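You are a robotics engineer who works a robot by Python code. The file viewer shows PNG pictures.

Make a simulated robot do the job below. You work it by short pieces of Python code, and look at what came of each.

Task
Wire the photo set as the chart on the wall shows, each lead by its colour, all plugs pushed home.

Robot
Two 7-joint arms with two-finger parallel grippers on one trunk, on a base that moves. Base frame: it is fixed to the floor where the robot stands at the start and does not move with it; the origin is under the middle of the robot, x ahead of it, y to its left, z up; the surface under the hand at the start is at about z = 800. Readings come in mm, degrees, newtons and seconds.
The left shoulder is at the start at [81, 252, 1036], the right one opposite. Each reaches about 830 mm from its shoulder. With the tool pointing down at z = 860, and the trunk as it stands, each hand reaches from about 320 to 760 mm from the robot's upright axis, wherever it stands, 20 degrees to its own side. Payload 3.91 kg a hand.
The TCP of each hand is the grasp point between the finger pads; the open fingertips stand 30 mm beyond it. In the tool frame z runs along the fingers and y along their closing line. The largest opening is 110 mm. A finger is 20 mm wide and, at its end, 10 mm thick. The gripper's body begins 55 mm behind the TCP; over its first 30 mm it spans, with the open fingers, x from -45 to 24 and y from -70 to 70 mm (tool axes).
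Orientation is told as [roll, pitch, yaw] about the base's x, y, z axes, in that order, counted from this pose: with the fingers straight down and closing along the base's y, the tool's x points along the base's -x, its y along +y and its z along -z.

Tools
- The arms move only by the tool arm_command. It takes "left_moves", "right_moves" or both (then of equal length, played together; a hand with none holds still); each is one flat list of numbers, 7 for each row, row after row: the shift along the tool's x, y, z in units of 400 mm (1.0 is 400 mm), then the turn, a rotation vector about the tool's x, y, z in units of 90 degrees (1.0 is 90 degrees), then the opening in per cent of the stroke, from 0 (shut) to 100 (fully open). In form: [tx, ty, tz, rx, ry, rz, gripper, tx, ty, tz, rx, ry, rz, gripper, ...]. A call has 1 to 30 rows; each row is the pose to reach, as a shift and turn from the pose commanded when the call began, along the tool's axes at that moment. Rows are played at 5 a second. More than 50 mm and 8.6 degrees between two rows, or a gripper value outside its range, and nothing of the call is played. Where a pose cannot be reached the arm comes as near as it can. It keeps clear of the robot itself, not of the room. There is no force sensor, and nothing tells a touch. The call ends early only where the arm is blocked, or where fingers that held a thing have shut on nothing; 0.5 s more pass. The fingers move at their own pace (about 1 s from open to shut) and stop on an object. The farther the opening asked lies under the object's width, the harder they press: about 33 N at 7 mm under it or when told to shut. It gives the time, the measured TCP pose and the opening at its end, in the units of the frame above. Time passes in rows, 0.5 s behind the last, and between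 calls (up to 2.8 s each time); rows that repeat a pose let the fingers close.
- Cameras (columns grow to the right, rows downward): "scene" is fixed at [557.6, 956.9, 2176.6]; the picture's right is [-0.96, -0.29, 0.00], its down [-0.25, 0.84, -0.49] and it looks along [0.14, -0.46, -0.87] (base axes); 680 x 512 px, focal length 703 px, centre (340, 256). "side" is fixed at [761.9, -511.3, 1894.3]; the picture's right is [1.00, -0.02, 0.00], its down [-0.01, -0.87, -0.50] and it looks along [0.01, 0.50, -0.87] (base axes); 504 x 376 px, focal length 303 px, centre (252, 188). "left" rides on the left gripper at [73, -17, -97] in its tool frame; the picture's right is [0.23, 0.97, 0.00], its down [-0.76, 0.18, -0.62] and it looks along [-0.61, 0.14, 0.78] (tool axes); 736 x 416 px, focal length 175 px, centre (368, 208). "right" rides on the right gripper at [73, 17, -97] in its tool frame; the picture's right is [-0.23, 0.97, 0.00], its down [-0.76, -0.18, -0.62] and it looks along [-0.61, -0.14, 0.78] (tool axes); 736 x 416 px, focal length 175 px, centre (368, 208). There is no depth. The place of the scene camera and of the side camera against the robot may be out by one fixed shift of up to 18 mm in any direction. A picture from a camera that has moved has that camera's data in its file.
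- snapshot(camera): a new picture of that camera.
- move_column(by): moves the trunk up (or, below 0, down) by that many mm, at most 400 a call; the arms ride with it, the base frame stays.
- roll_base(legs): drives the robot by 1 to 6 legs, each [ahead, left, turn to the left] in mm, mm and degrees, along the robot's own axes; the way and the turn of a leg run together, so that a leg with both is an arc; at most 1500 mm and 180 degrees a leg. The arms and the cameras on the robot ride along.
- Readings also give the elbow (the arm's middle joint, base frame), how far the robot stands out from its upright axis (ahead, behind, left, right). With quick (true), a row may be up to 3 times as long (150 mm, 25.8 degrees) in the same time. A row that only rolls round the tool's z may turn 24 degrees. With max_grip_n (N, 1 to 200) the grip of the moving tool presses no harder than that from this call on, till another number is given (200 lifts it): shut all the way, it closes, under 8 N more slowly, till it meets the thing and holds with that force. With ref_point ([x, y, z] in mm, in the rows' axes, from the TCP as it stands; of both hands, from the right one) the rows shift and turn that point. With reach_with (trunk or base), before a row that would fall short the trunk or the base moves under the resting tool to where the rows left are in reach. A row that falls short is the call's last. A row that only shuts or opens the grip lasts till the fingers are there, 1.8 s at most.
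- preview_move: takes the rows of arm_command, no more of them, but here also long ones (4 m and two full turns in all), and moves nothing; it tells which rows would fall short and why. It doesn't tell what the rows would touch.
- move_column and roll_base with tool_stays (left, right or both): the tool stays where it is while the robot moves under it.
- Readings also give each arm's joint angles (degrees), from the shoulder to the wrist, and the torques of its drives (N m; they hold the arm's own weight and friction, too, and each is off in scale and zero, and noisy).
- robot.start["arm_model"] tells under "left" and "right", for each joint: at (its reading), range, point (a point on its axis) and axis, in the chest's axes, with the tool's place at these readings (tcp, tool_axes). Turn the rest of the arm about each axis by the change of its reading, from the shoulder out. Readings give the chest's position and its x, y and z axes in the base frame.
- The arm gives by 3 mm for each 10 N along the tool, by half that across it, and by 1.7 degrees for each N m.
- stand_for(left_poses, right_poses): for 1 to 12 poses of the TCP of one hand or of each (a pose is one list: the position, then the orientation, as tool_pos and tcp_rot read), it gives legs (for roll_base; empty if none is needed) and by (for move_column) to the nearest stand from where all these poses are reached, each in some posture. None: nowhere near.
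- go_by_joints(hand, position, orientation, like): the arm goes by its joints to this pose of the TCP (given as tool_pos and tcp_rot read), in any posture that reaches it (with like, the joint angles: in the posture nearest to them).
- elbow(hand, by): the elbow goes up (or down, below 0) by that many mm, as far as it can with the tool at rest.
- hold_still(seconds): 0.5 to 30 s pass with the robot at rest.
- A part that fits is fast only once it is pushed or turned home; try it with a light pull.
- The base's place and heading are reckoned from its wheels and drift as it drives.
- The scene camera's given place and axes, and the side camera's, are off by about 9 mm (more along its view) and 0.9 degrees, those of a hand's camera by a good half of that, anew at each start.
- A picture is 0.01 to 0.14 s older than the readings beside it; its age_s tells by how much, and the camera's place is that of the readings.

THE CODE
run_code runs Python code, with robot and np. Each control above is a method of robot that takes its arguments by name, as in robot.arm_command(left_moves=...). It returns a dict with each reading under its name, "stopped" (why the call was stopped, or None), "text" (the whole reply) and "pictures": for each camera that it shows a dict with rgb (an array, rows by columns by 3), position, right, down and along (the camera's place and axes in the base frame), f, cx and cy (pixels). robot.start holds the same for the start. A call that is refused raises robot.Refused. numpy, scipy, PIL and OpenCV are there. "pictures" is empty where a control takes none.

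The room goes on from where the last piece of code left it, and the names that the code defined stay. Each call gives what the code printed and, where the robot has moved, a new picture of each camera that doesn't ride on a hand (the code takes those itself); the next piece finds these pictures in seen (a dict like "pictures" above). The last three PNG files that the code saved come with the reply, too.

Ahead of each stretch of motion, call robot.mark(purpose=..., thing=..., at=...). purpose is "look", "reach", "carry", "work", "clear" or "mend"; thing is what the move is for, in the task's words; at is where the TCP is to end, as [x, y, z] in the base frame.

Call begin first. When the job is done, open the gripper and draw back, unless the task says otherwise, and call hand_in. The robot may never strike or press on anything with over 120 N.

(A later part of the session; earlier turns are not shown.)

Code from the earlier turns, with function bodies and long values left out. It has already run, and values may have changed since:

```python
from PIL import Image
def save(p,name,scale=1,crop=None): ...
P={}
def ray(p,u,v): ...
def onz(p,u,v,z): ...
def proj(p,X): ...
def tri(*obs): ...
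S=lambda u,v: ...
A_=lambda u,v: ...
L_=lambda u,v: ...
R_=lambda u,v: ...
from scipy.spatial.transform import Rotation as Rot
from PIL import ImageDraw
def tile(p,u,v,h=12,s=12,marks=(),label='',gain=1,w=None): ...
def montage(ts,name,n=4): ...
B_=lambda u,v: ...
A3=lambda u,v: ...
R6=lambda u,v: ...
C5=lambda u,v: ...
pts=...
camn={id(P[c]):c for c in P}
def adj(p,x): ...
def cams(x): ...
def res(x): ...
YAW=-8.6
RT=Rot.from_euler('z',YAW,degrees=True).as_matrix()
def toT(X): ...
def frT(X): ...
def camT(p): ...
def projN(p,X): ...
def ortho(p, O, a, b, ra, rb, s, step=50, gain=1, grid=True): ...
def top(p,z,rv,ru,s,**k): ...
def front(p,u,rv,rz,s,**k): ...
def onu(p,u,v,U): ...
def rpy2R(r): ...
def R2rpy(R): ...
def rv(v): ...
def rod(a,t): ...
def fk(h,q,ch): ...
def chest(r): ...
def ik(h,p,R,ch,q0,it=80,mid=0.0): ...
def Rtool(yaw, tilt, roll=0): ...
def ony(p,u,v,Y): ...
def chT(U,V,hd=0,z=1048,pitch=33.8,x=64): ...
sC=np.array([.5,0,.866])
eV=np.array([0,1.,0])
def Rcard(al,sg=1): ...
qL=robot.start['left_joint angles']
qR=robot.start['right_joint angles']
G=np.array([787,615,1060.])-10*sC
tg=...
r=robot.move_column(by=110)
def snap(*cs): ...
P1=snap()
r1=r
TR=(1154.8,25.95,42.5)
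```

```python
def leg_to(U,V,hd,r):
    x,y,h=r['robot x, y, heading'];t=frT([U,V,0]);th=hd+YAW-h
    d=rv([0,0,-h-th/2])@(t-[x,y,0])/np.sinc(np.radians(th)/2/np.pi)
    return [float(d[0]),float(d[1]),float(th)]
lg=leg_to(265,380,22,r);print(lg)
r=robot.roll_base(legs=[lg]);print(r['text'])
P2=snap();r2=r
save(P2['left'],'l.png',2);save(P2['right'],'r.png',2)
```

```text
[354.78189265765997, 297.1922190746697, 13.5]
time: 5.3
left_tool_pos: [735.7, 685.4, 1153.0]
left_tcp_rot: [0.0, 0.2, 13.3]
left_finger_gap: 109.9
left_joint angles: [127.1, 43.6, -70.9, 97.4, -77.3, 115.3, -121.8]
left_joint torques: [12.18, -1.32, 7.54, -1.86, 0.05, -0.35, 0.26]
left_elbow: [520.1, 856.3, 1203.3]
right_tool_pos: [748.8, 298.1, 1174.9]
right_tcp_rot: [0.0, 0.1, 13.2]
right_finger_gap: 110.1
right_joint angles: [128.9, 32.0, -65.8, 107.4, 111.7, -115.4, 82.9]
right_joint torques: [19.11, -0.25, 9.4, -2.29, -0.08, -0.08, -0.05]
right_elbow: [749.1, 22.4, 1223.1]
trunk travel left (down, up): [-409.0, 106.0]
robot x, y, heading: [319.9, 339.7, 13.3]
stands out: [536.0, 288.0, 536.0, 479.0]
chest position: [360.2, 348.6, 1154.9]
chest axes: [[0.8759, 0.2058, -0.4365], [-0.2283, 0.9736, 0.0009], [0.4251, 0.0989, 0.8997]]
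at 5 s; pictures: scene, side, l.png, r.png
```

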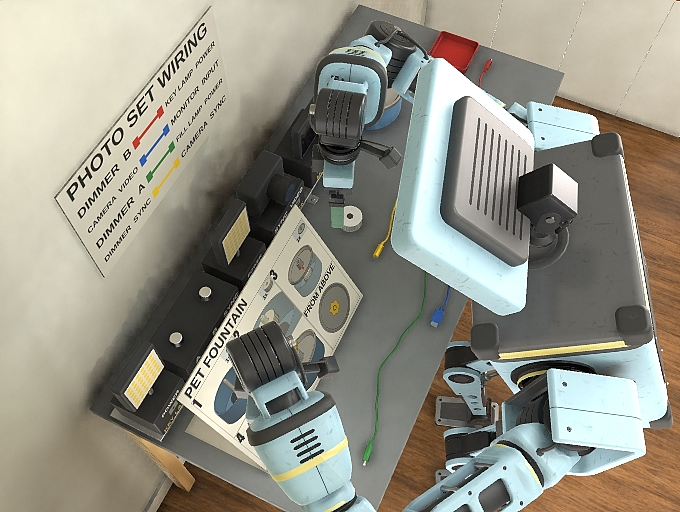

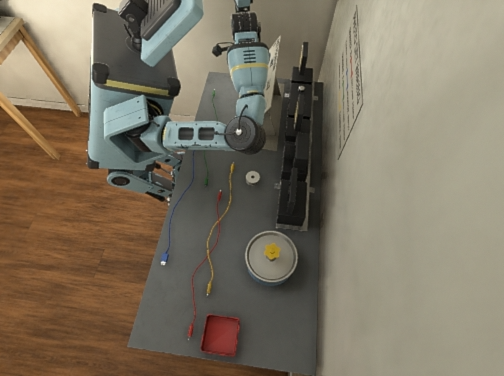

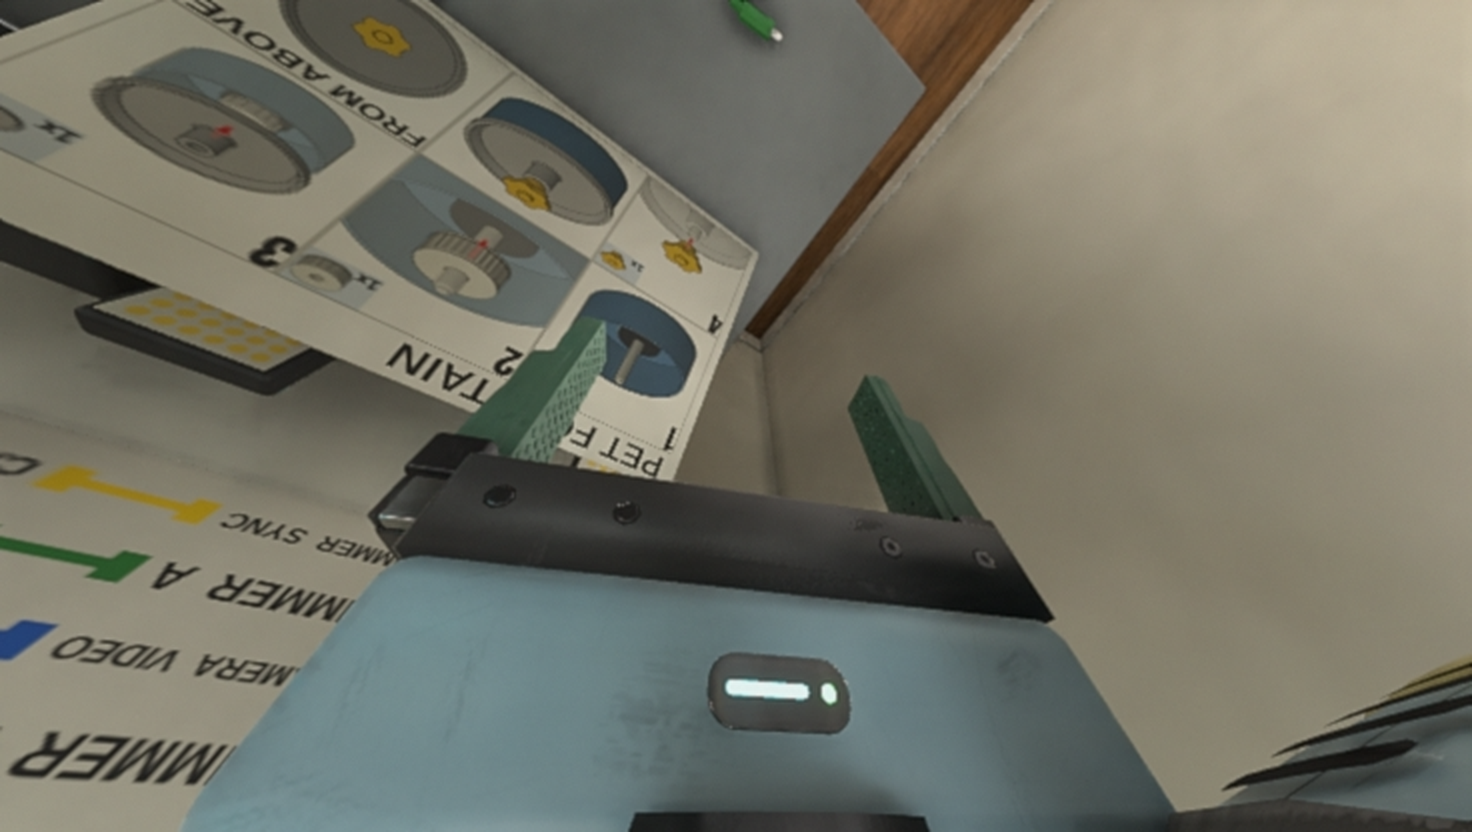

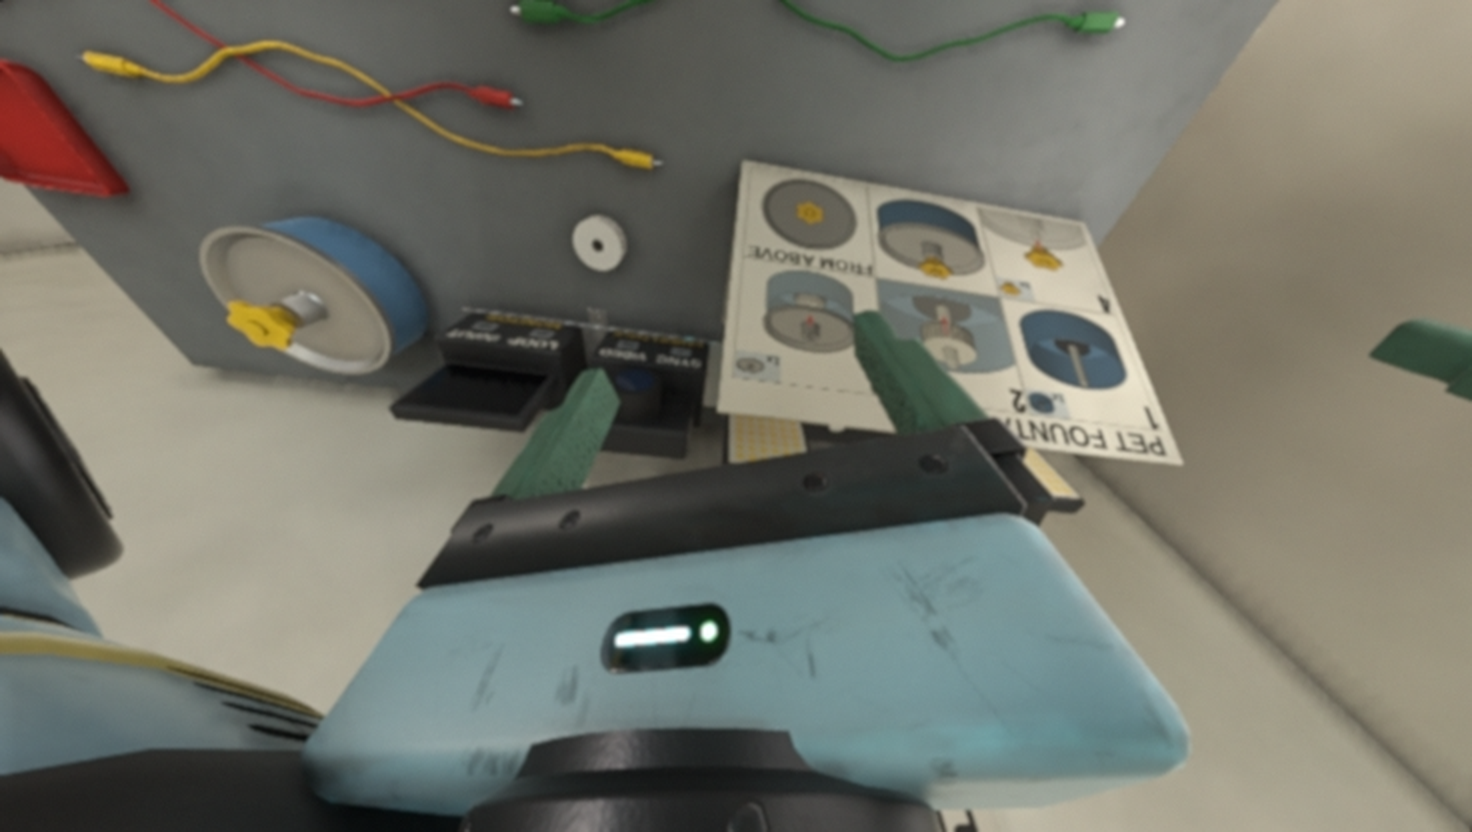

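```python
def toolpose(r,h): return np.array(r[h+'_tool_pos']),rpy2R(r[h+'_tcp_rot'])
NOM={}
for h in('left','right'):
    acc=[]
    for PP,rr in((P,robot.start),(P1,r1),(P2,r2)):
        t,R=toolpose(rr,h);p=PP[h]
        acc.append(np.array([R.T@(p['position']-t),R.T@p['right'],R.T@p['down'],R.T@p['along']]))
    a=np.mean(acc,0);print(h,np.array(acc)[:,0],a[1:].round(4).tolist())
    NOM[h]=dict(position=a[0],right=a[1],down=a[2],along=a[3],f=174.6,cx=368.,cy=208.)
ts=[]
for h,PP in(('left',P2),('right',P2),('left',P1),('right',P1)):
    for sg in(-1,1):
        m=[proj(NOM[h],[x,sg*y,30]) for x in(-10,10) for y in(55,65)]
        c=np.mean(m,0);ts.append(tile(PP[h],c[0],c[1],18,10,m,h,gain=1.4))
montage(ts,'a.png',4)
```

```text
left [[ 72.8 -16.8 -96.8]
 [ 72.9 -17.1 -96.2]
 [ 74.  -17.2 -97.4]] [[0.2256, 0.9743, 0.0009], [-0.7609, 0.1767, -0.6243], [-0.6084, 0.1402, 0.7812]]
right [[ 72.4  16.8 -97.5]
 [ 72.8  17.5 -96.9]
 [ 72.5  17.3 -98.6]] [[-0.2284, 0.9736, 0.0003], [-0.7605, -0.1783, -0.6243], [-0.6078, -0.1428, 0.7811]]
at 5 s; pictures: a.png
```

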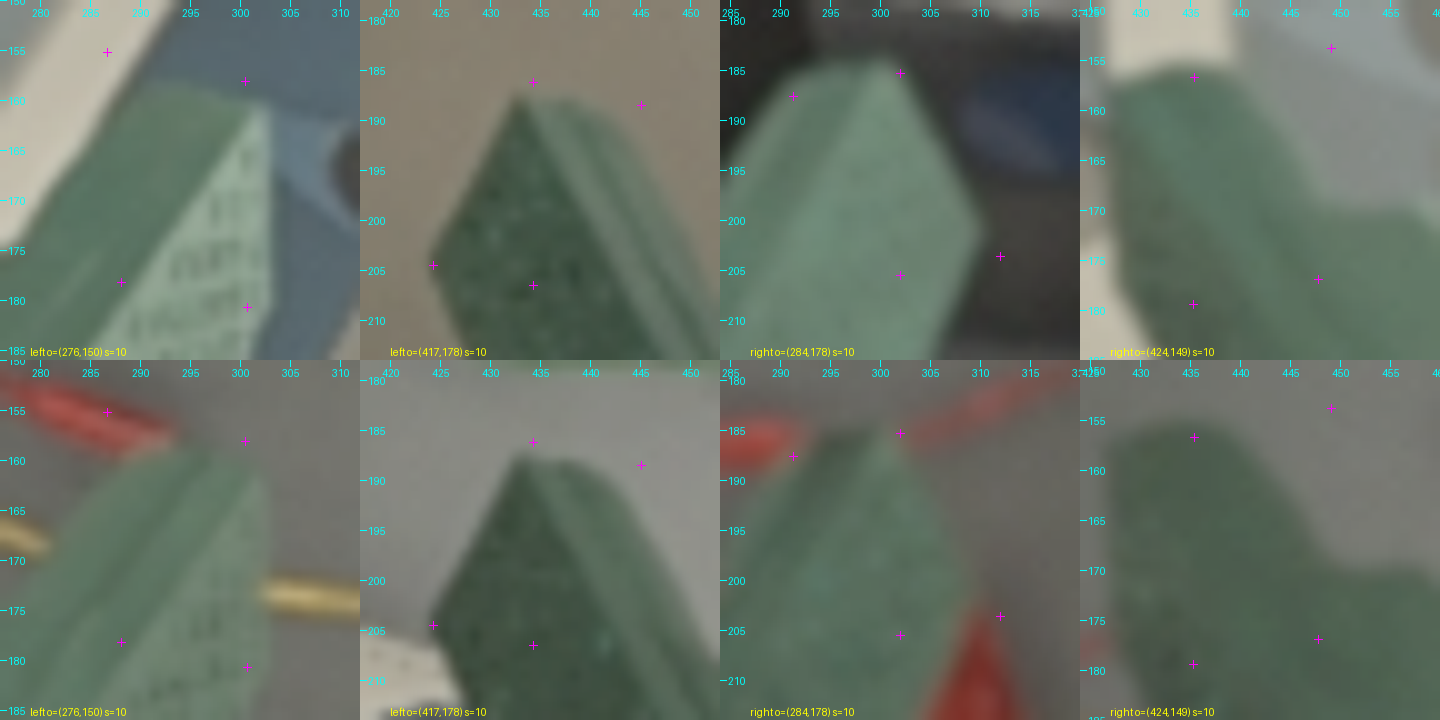

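```python
from scipy.sparse import lil_matrix
VIEWS={}   # name -> dict(cam,stand,pic,pose in T frame as read)
OBS={}     # (view,point)->(u,v,sigma)
STAND={0:np.zeros(3)}
def readpose(r,h,pic=None):
    t,R=toolpose(r,h)
    if pic is not None:
        N=NOM[h];Rc=np.c_[pic['right'],pic['down'],pic['along']]@np.linalg.inv(np.c_[N['right'],N['down'],N['along']])
        R=Rot.from_matrix([R,Rc]).mean().as_matrix();t=(t+pic['position']-R@N['position'])/2
    return toT(t),RT.T@R
def addviews(tag,PP,r,stand):
    for c,p in PP.items():
        VIEWS[tag+c[0] if c in('left','right') else tag+c]=dict(cam=c,stand=stand,pic=p,pose=readpose(r,c,p) if c in('left','right') else None)
    STAND.setdefault(stand,toT(list(r['robot x, y, heading'][:2])+[0]))
NOM['left']['position']=np.array([73,-17,-97.]);NOM['right']['position']=np.array([73,17,-97.])
addviews('0',P,robot.start,0);addviews('1',P1,r1,0);addviews('2',P2,r2,1)
for k,o in pts.items():
    for p,u,v in o:
        c=camn[id(p)];OBS[('0'+(c[0] if c in('left','right') else c),k)]=(u,v,.5)
def obs(view,sc,d,sig=.5):
    for k,(u,v) in d.items(): OBS[(view,k)]=(u/sc,v/sc,sig)
obs('1r',2,{'table FR':(468,243),'blue R tip':(679,265),'blue L tip':(1137,226),'green R tip':(926,309),'green L tip':(1425,212),'red R tip':(557,375),'yel R tip':(643,385),'card bot R':(1067,348),'card bot L':(1372,327),'cardflower':(1139,382.5)})
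obs('2r',2,{'green R tip':(511,9),'green L tip':(1124,22),'red L tip':(521,102),'yellow L tip':(663,163),'yel R tip':(76,58),'filter':(597.5,245),'card bot R':(743,161),'card bot L':(1085,222),'card top R':(717,412),'card top L':(1183,464),'cardflower':(810,213),'flower':(259,325),'table BR':(194,364),'plate FR':(461,309)})
obs('2l',2,{'green L tip':(781,39),'table FL':(925,90),'card bot L':(758,253),'cardflower':(381,36)})
FING={'left':[([10,-55,30],302.6,160),([-10,-55,30],303.2,181.2),([10,55,30],432.7,187.1),([-10,55,30],423.6,204.3)],
'right':[([10,-55,30],300.8,183.3),([-10,-55,30],310.3,200.8),([10,55,30],426.6,157),([-10,55,30],427.2,177.5)]}
PAR={'scene':np.zeros(6),'side':np.zeros(6),'left':np.zeros(6),'right':np.zeros(6),'sh':np.zeros(3),'g':np.array([796.,861,840,0])} # table z, face U, socket z, face slope
def drift(k,Q=None):
    Q=Q or PAR;d=Q.get(('st',k),np.zeros(3));R=rod([0,0,1],np.radians(d[2]));c=STAND[k]
    return c+[d[0],d[1],0]-R@c,R
def handcam(h,Q=None): return adj(NOM[h],(Q or PAR)[h])
def camat(h,t,R,Q=None):
    c=handcam(h,Q);c['position']=t+R@c['position']
    for k in('right','down','along'): c[k]=R@c[k]
    return c
def vpose(n,Q=None):
    Q=Q or PAR;V=VIEWS[n];t,R=V['pose'];e=Q.get(('v',n),np.zeros(6));dt,dR=drift(V['stand'],Q)
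    return dR@(t+e[:3])+dt,dR@rv(e[3:])@R
def vc(n,Q=None):
    Q=Q or PAR;V=VIEWS[n]
    if V['pose'] is None: return adj(camT(V['pic']),Q[V['cam']]+np.r_[Q['sh'],0,0,0])
    c=camat(V['cam'],*vpose(n,Q),Q);c['rgb']=V['pic']['rgb'];return c
def BA(show=1.2):
    vs=sorted({v for v,_ in OBS});ps=sorted({k for _,k in OBS})
    for k in STAND:
        if k: PAR.setdefault(('st',k),PAR.get(('st',k-1),np.zeros(3)).copy())
    for v in vs:
        if VIEWS[v]['pose'] is not None: PAR.setdefault(('v',v),np.zeros(6))
    for k in ps:
        if ('p',k) not in PAR:
            o=[(vc(v),*OBS[(v,kk)][:2]) for v,kk in OBS if kk==k]
            PAR[('p',k)]=onu(*o[0],PAR['g'][1]) if k.startswith(('S ','F ')) else tri(*o)[0]
    blocks=[]
    for v in vs:
        ks=[k for vv,k in OBS if vv==v];O=np.array([OBS[(v,k)] for k in ks]);V=VIEWS[v]
        def f(Q,v=v,ks=ks,O=O):
            u,w,_=projN(vc(v,Q),np.array([Q[('p',k)] for k in ks]));return np.r_[(u-O[:,0])/O[:,2],(w-O[:,1])/O[:,2]]
        dep=[V['cam']]+[('p',k) for k in ks]+(['sh'] if V['pose'] is None else [('v',v)]+([('st',V['stand'])] if V['stand'] else []))
        blocks.append((f,dep,True))
        if V['pose'] is not None: blocks.append((lambda Q,v=v:Q[('v',v)]/np.array([.4]*3+[.1]*3),[('v',v)],False))
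    for h in FING:
        blocks.append((lambda Q,h=h:np.concatenate([(proj(handcam(h,Q),X)-[u,v])/.4 for X,u,v in FING[h]]),[h],True))
        blocks.append((lambda Q,h=h:Q[h]/np.array([3]*3+[.35]*3),[h],False))
    for c in('scene','side'): blocks.append((lambda Q,c=c:Q[c]/np.array([5]*3+[.5]*3),[c],False))
    blocks.append((lambda Q:np.r_[Q['sh']/8,(Q['g']-[798,861,840,0])/[6,10,10,.4]],['sh','g'],False))
    for k in STAND:
        if k: blocks.append((lambda Q,k=k:(Q[('st',k)]-Q.get(('st',k-1),0))/[8,8,1],[('st',k)]+([('st',k-1)] if k>1 else []),False))
    for k in ps:
        K=('p',k);dz=7 if 'tip' in k else 0 if 'table' in k else 2 if 'foot' in k else None
        if dz is not None: blocks.append((lambda Q,K=K,dz=dz:np.array([(Q[K][2]-Q['g'][0]-dz)/1.]),[K,'g'],False))
        if k.startswith(('S ','F ')): blocks.append((lambda Q,K=K:np.array([(Q[K][0]-Q['g'][1]-np.radians(Q['g'][3])*(Q[K][1]-450))/.1]),[K,'g'],False))
        if k.startswith('S '): blocks.append((lambda Q,K=K:np.array([(Q[K][2]-Q['g'][2])/.1]),[K,'g'],False))
    blocks+=EXTRA
    keys=list({d:1 for _,dep,_ in blocks for d in dep});off={};n=0
    for k in keys: off[k]=n;n+=len(PAR[k])
    for it in range(6):
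        H=np.eye(n)*1e-6;g=np.zeros(n)
        for f,dep,rob in blocks:
            r0=f(PAR);idx=[];J=[]
            for d in dep:
                for i in range(len(PAR[d])):
                    PAR[d][i]+=1e-3;J.append((f(PAR)-r0)/1e-3);PAR[d][i]-=1e-3;idx.append(off[d]+i)
            J=np.array(J).T;w=1/np.sqrt(1+(r0/1.5)**2) if rob else np.ones(len(r0))
            H[np.ix_(idx,idx)]+=J.T@(J*w[:,None]);g[idx]+=J.T@(w*r0)
        dx=-np.linalg.solve(H,g)
        for k in keys: PAR[k]=PAR[k]+dx[off[k]:off[k]+len(PAR[k])]
        if abs(dx).max()<.02:break
    sd=np.sqrt(np.diag(np.linalg.inv(H)))
    for k in ['left','right','g']+[('st',s) for s in list(STAND)[-2:] if s]: print(k,PAR[k].round(2).tolist(),'+-',sd[off[k]:off[k]+len(PAR[k])].round(2).tolist())
    for (v,k),(u,w,s) in OBS.items():
        e=proj(vc(v),PAR[('p',k)])-[u,w]
        if np.linalg.norm(e)>show: print('  res',v,k,e)
EXTRA=[]
BA()
for k in PAR:
    if k[0]=='p': print(k[1],PAR[k])
```

```text
left [3.66, -1.48, -2.17, -0.23, -0.48, 0.04] +- [0.42, 0.39, 0.46, 0.11, 0.15, 0.11]
right [1.41, 5.12, -8.26, 0.14, -0.04, -0.03] +- [0.41, 0.33, 0.42, 0.08, 0.12, 0.11]
g [796.42, 861.0, 840.0, 0.0] +- [1.13, 10.0, 10.0, 0.4]
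('st', 1) [-1.29, 0.22, -0.06] +- [1.18, 1.41, 0.12]
  res 0r card bot R [1.3 0.8]
  res 0side yel R tip [-0.1  1.3]
blue L tip [471.2 411.3 803.8]
blue R tip [ 472.2 -150.3  803.4]
bracket [847.  229.  800.4]
card bot L [635.1 827.9 803.9]
card bot R [636.9 409.3 802.9]
card top L [ 786.3  831.3 1061.8]
card top R [ 787.6  409.6 1063. ]
cardflower [668.2 484.8 858.2]
filter [744.1 246.8 821. ]
flower [851.7 -88.  926.5]
foot back L [830.5 829.9 798.6]
foot back R [829.2 410.7 798.4]
green L tip [483.2 738.3 804.2]
green R tip [558.2 183.8 804.2]
knob1 [909.5 697.1 904.1]
plate FR [860.1  45.8 805.4]
red L tip [621.8 177.4 803.4]
red R tip [ 621.7 -374.9  804. ]
table BL [1026.3  873.3  796.2]
table BR [1027.5 -417.3  795.5]
table FL [429.3 871.5 795.3]
table FR [ 428.1 -416.4  795.5]
yel R tip [ 652.5 -240.   803.8]
yellow L tip [651.5 321.6 803.6]
at 5 s; pictures: none, as the robot has not moved
```

```python
from scipy.spatial.transform import Slerp
from scipy.ndimage import gaussian_filter1d
ST=1;LAST=r
def pose(h,r=None):
    t,R=readpose(r or LAST,h);dt,dR=drift(ST);return dR@t+dt,dR@R
def tobase(X):
    dt,dR=drift(ST);return [round(float(a),1) for a in frT(dR.T@(np.array(X)-dt))]
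def chestT(r=None):
    t,R=chest(r or LAST);dt,dR=drift(ST);return dR@toT(t)+dt,dR@RT.T@R
GR={'left':100,'right':100}
def plan(h,wps,step=40,turn=7.5,n=None,start=None,smooth=.7):
    p0,Ra=start or pose(h);Ps=[p0];Rs=[Ra];Gs=[GR[h]]
    for w in wps:
        Ps.append(np.array(w[0],float));Rs.append(Rs[-1] if w[1] is None else w[1]);Gs.append(w[2] if len(w)>2 else Gs[-1])
    Rr=Rot.from_matrix(Rs);Ps=np.array(Ps)
    seg=[max(np.linalg.norm(Ps[i+1]-Ps[i])/step,np.degrees((Rr[i+1]*Rr[i].inv()).magnitude())/turn,1e-3) for i in range(len(Ps)-1)]
    s=np.r_[0,np.cumsum(seg)];N=max(n or 0,int(np.ceil(s[-1]+(1.5 if s[-1]>1.5 else 0))))
    w=np.ones(N)
    if N>=4: w[[0,-1]]=.45;w[[1,-2]]=.85
    elif N==3: w[[0,-1]]=.6
    ss=np.cumsum(w)/w.sum()*s[-1];M=400;sd=np.linspace(0,s[-1],M)
    Qd=Slerp(s,Rr)(sd).as_quat()
    for i in range(1,M):
        if Qd[i]@Qd[i-1]<0:Qd[i]*=-1
    D=np.c_[np.array([np.interp(sd,s,Ps[:,k]) for k in range(3)]).T,Qd]
    if len(wps)>1 and smooth:
        E=np.vstack([2*D[0]-D[:0:-1],D,2*D[-1]-D[-2::-1]]);D=gaussian_filter1d(E,min(smooth/s[-1]*M,M/5),axis=0)[M-1:2*M-1]
    rows=[];poses=[]
    for x in ss:
        d=np.array([np.interp(x,sd,D[:,k]) for k in range(7)]);R=Rot.from_quat(d[3:]).as_matrix();g=float(np.interp(x,s,Gs))
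        rows.append(list(Ra.T@(d[:3]-p0)/400)+list(np.degrees(Rot.from_matrix(Ra.T@R).as_rotvec())/90)+[g]);poses.append((d[:3],R))
    return rows,poses
flat=lambda rows:[float(x) for r in rows for x in r]
def rep(h):
    p,R=pose(h);print(h,'t',LAST['time'],'T',p,'rpy',R2rpy(R),'gap',LAST[h+'_finger_gap'],'q',np.round(LAST[h+'_joint angles']),'stopped',LAST['stopped'])
def play(**k):
    global LAST
    LAST=robot.arm_command(**{(a+'_moves' if a in GR else a):(flat(v) if a in GR else v) for a,v in k.items()})
    for a in k:
        if a in GR: GR[a]=k[a][-1][6];rep(a)
    ex=[l for l in LAST['text'].split('\n') if not l.startswith(('time','left_','right_','trunk','robot x','stands','chest'))]
    if ex:print(ex)
    return LAST
def prev(**k): print({a:len(v) for a,v in k.items()},robot.preview_move(**{a+'_moves':flat(v) for a,v in k.items()})['text'])
def mark(p,t,X): robot.mark(purpose=p,thing=t,at=tobase(X))
NV=2
def look(*cs):
    global NV,LAST
    NV+=1;PP={}
    for c in cs:
        rr=robot.snapshot(camera=c);PP[c]=rr['pictures'][c]
    if 'left_tool_pos' in rr: LAST=rr
    addviews(str(NV),PP,LAST,ST);print('view',NV);return PP
G=np.array([788.5,617,1062.])-10*sC;RG=Rcard(20,-1)
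pre=G-60*RG[:,2]
p0,Ra=pose('right');Rm=Slerp([0,1],Rot.from_matrix([Ra,RG]))(.75).as_matrix()
rows,ps=plan('right',[([795,555,1150],Rm,50),(pre,RG,35)]);prev(right=rows)
```

```text
{'right': 12} every row is in reach
at 5 s; pictures: scene, side
```

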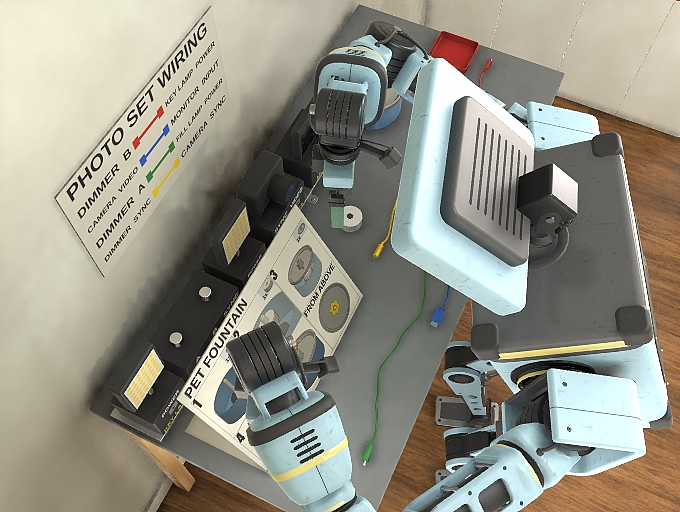

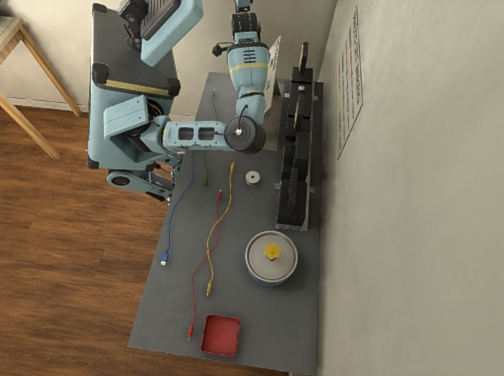

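```python
mark('reach','card that stands before the sockets',G)
play(right=rows)
PP=look('right','left')
def overlay(view,name,sc=2,extra=(),gain=1,lm=True):
    c=vc(view);a=np.asarray(c['rgb']).astype(float);a=255*(a/255)**(1/gain)
    im=Image.fromarray(a.astype(np.uint8));im=im.resize((int(im.width*sc),int(im.height*sc)),Image.LANCZOS);d=ImageDraw.Draw(im)
    for X in ([PAR[k] for k in PAR if k[0]=='p'] if lm else [])+list(extra):
        u,v,z=projN(c,np.array(X,float))
        if z>0: x,y=u*sc,v*sc;d.ellipse([x-1,y-1,x+1,y+1],fill='magenta')
    im.save(name)
overlay('3r','r.png',gain=1.3);overlay('3l','l.png')
```

```text
right t 8.2 T [ 811.8  597.3 1102.6] rpy [ 31.4 -16.9  79.9] gap 38.1 q [ 119.    5.  -68.   44.  112. -101.  -17.] stopped None
["right joints allow a turn about the tool's z of: [190.0, -150.0]"]
view 3
at 8 s; pictures: scene, side, r.png, l.png
```

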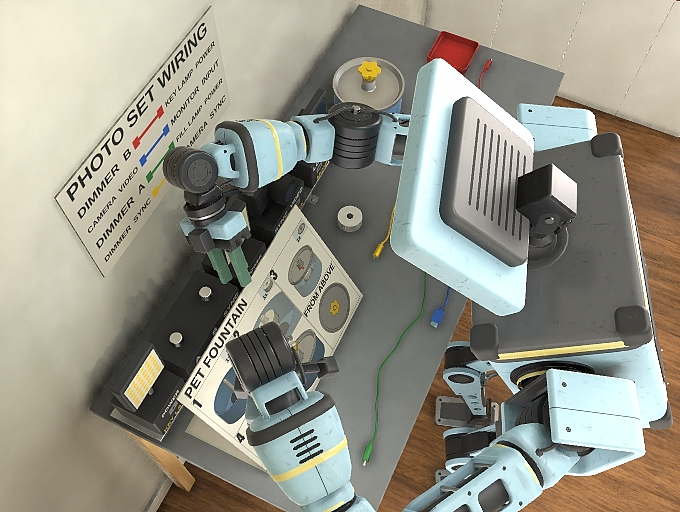

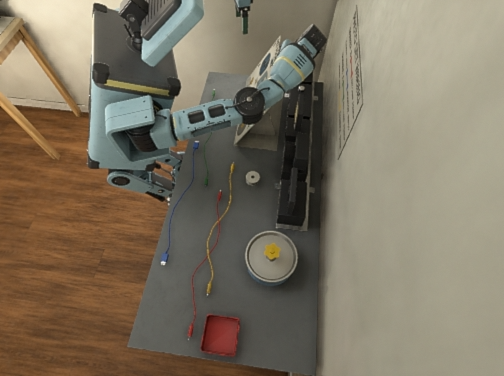

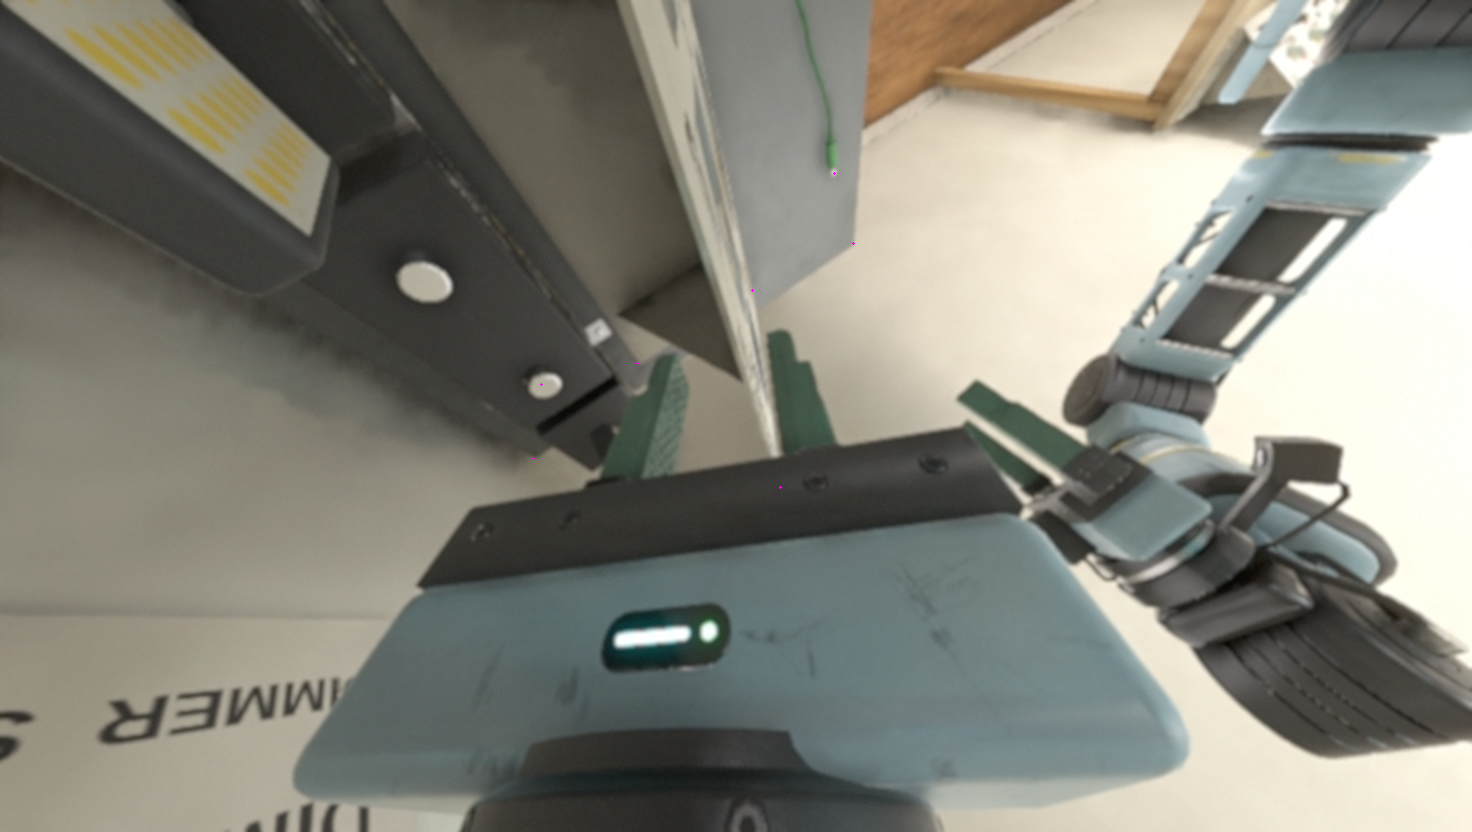

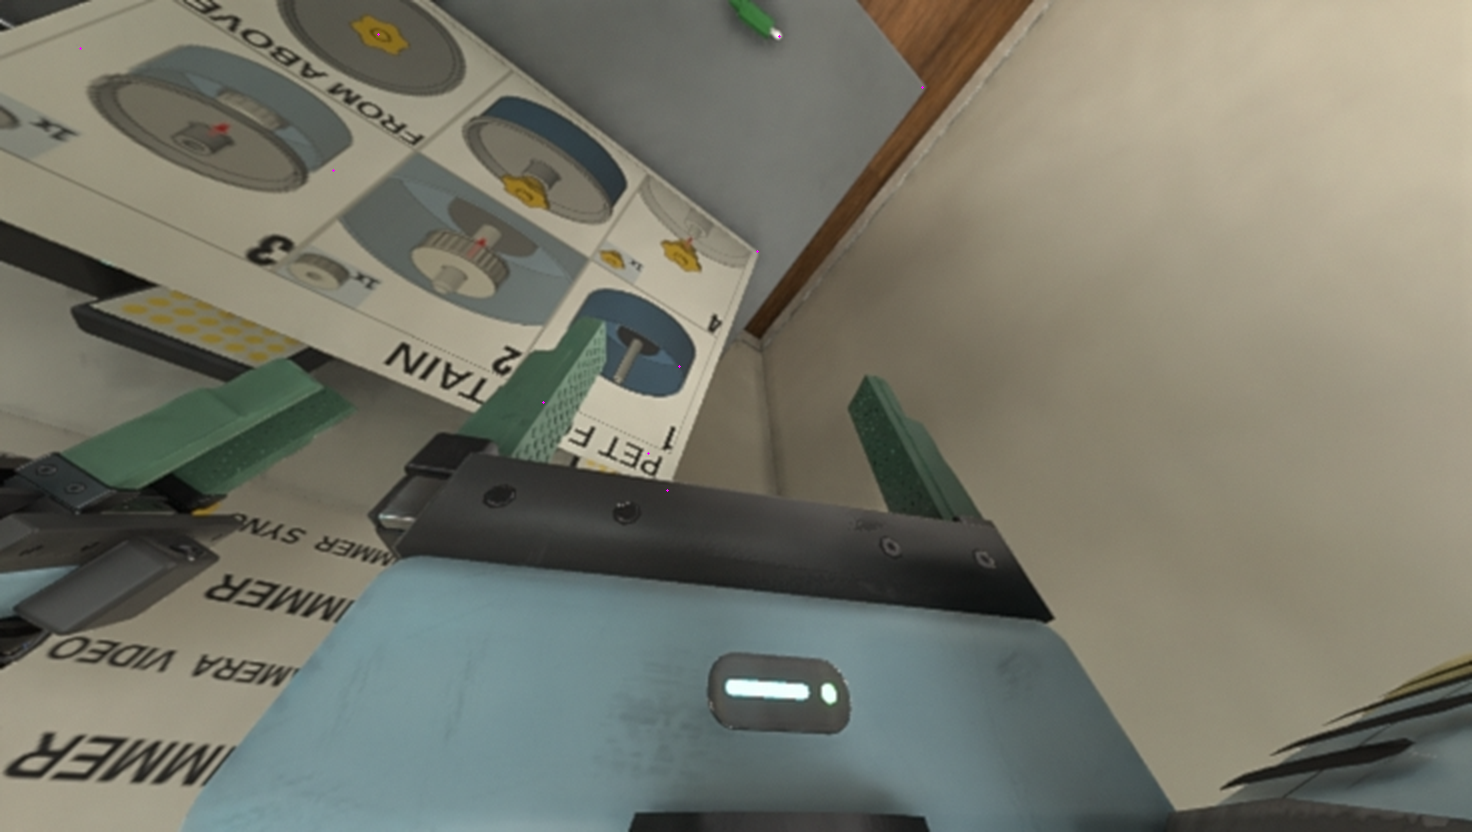

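```python
obs('3r',2,{'green L tip':(835,175),'table FL':(854,244),'knob1':(545,385)})
obs('3l',2,{'green L tip':(779,37),'table FL':(925,88),'card bot L':(757,252),'cardflower':(379,34)})
BA()
c=vc('3r');t,R=vpose('3r')
def onplane(p,u,v,X,n):
    o,d=ray(p,u,v);return o+d*((np.array(X)-o)@n)/(d@n)
for uv in((617,0),(700,262),(740,380)):
    X=onplane(c,uv[0]/2,uv[1]/2,[787,600,1062.5],sC);print(X,R.T@(X-t))
for k in('card bot L','card bot R','card top L','card top R','cardflower'): print(k,R.T@(PAR[('p',k)]-t))
print(LAST['right_joint torques'])
```

```text
left [3.64, -1.51, -2.31, -0.24, -0.45, 0.04] +- [0.41, 0.38, 0.43, 0.1, 0.14, 0.11]
right [1.37, 5.08, -8.38, 0.13, -0.0, -0.04] +- [0.39, 0.33, 0.4, 0.08, 0.11, 0.1]
g [796.67, 861.0, 840.0, 0.0] +- [1.08, 10.0, 10.0, 0.4]
('st', 1) [-1.27, 0.01, -0.08] +- [1.13, 1.37, 0.11]
  res 0r card bot R [1.3 0.8]
  res 0side yel R tip [-0.2  1.3]
[ 787.7  503.6 1062.1] [103.8   1.3  13.8]
[ 789.   570.2 1061.3] [41.  -0.3 36.2]
[ 789.3  646.5 1061.2] [-30.9  -0.6  61.8]
card bot L [-101.1    5.2  404.7]
card bot R [293.3   3.4 264.7]
card top L [-204.2    2.6  124.6]
card top R [192.3   2.1 -18.3]
cardflower [200.9   3.7 230.2]
[27.8, 0.74, 7.55, 1.82, 0.38, -0.01, 0.02]
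at 8 s; pictures: none, as the robot has not moved
```

```python
def shut(h,rows,g=0,n=1):
    return rows+[rows[-1][:6]+[g]]*n
p,R=pose('right');Gc=p+R@[0,.8,60]
rows,_=plan('right',[(Gc,R,25)],step=22)
play(right=shut('right',rows));print(LAST['right_joint torques'])
PP=look('right','left');overlay(f'{NV}r','r.png',gain=1.3);overlay(f'{NV}l','l.png')
```

```text
right t 10.0 T [ 782.1  616.9 1054.8] rpy [ 31.4 -17.3  79.7] gap 3.0 q [114.   6. -71.  53. 112. -94. -12.] stopped None
["right joints allow a turn about the tool's z of: [190.0, -160.0]"]
[26.23, 0.54, 8.45, 0.86, 0.17, 0.03, 0.04]
view 4
at 10 s; pictures: scene, side, r.png, l.png
```

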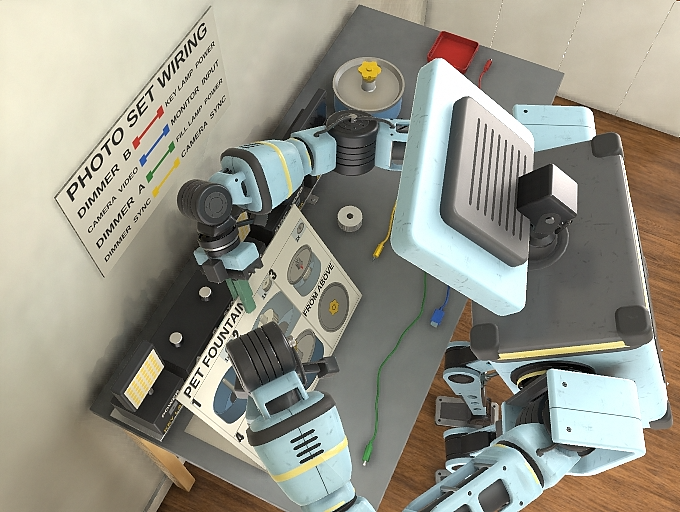

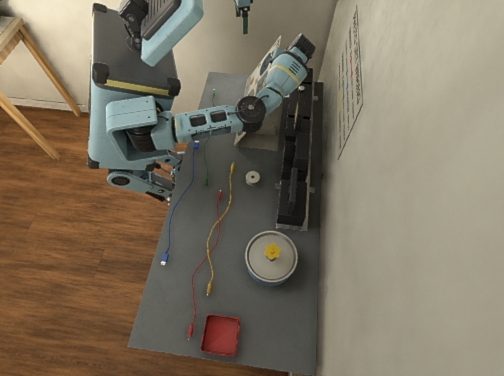

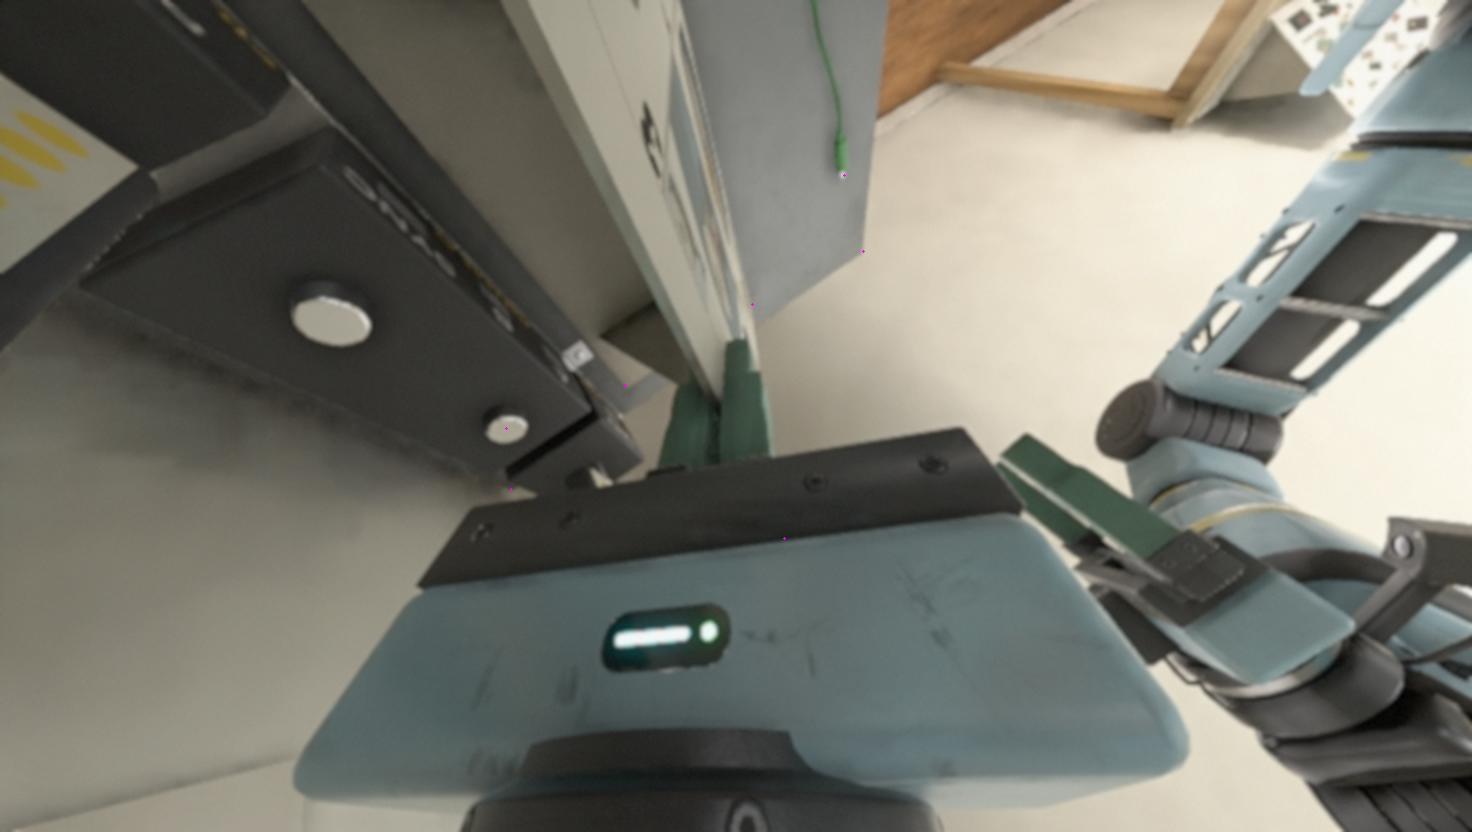

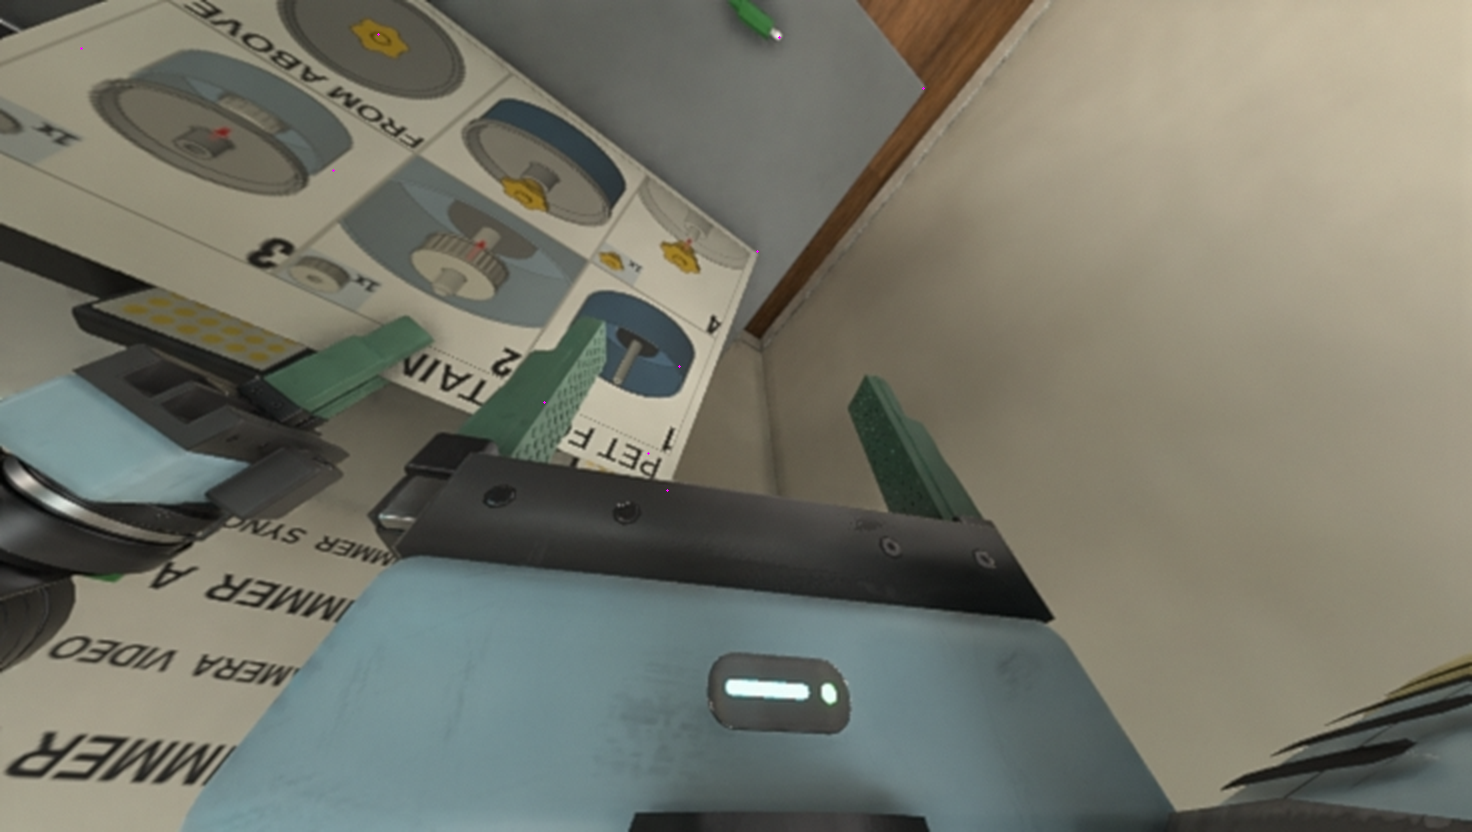

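```python
CARD0=pose('right')
p,R=CARD0
mark('carry','card that stands before the sockets',p+[0,0,8])
rows,_=plan('right',[(p+[0,0,8],R)],n=2)
play(right=rows);print(LAST['right_joint torques'])
PP=look('right','left');overlay(f'{NV}r','r.png',gain=1.3);overlay(f'{NV}l','l.png')
```

```text
right t 10.9 T [ 783.4  617.4 1060.9] rpy [ 31.2 -17.3  79.7] gap 3.0 q [114.   6. -71.  53. 111. -94. -12.] stopped None
["right joints allow a turn about the tool's z of: [190.0, -160.0]"]
[29.52, -0.79, 10.18, 1.21, 0.91, -0.06, 0.05]
view 5
at 11 s; pictures: scene, side, r.png, l.png
```

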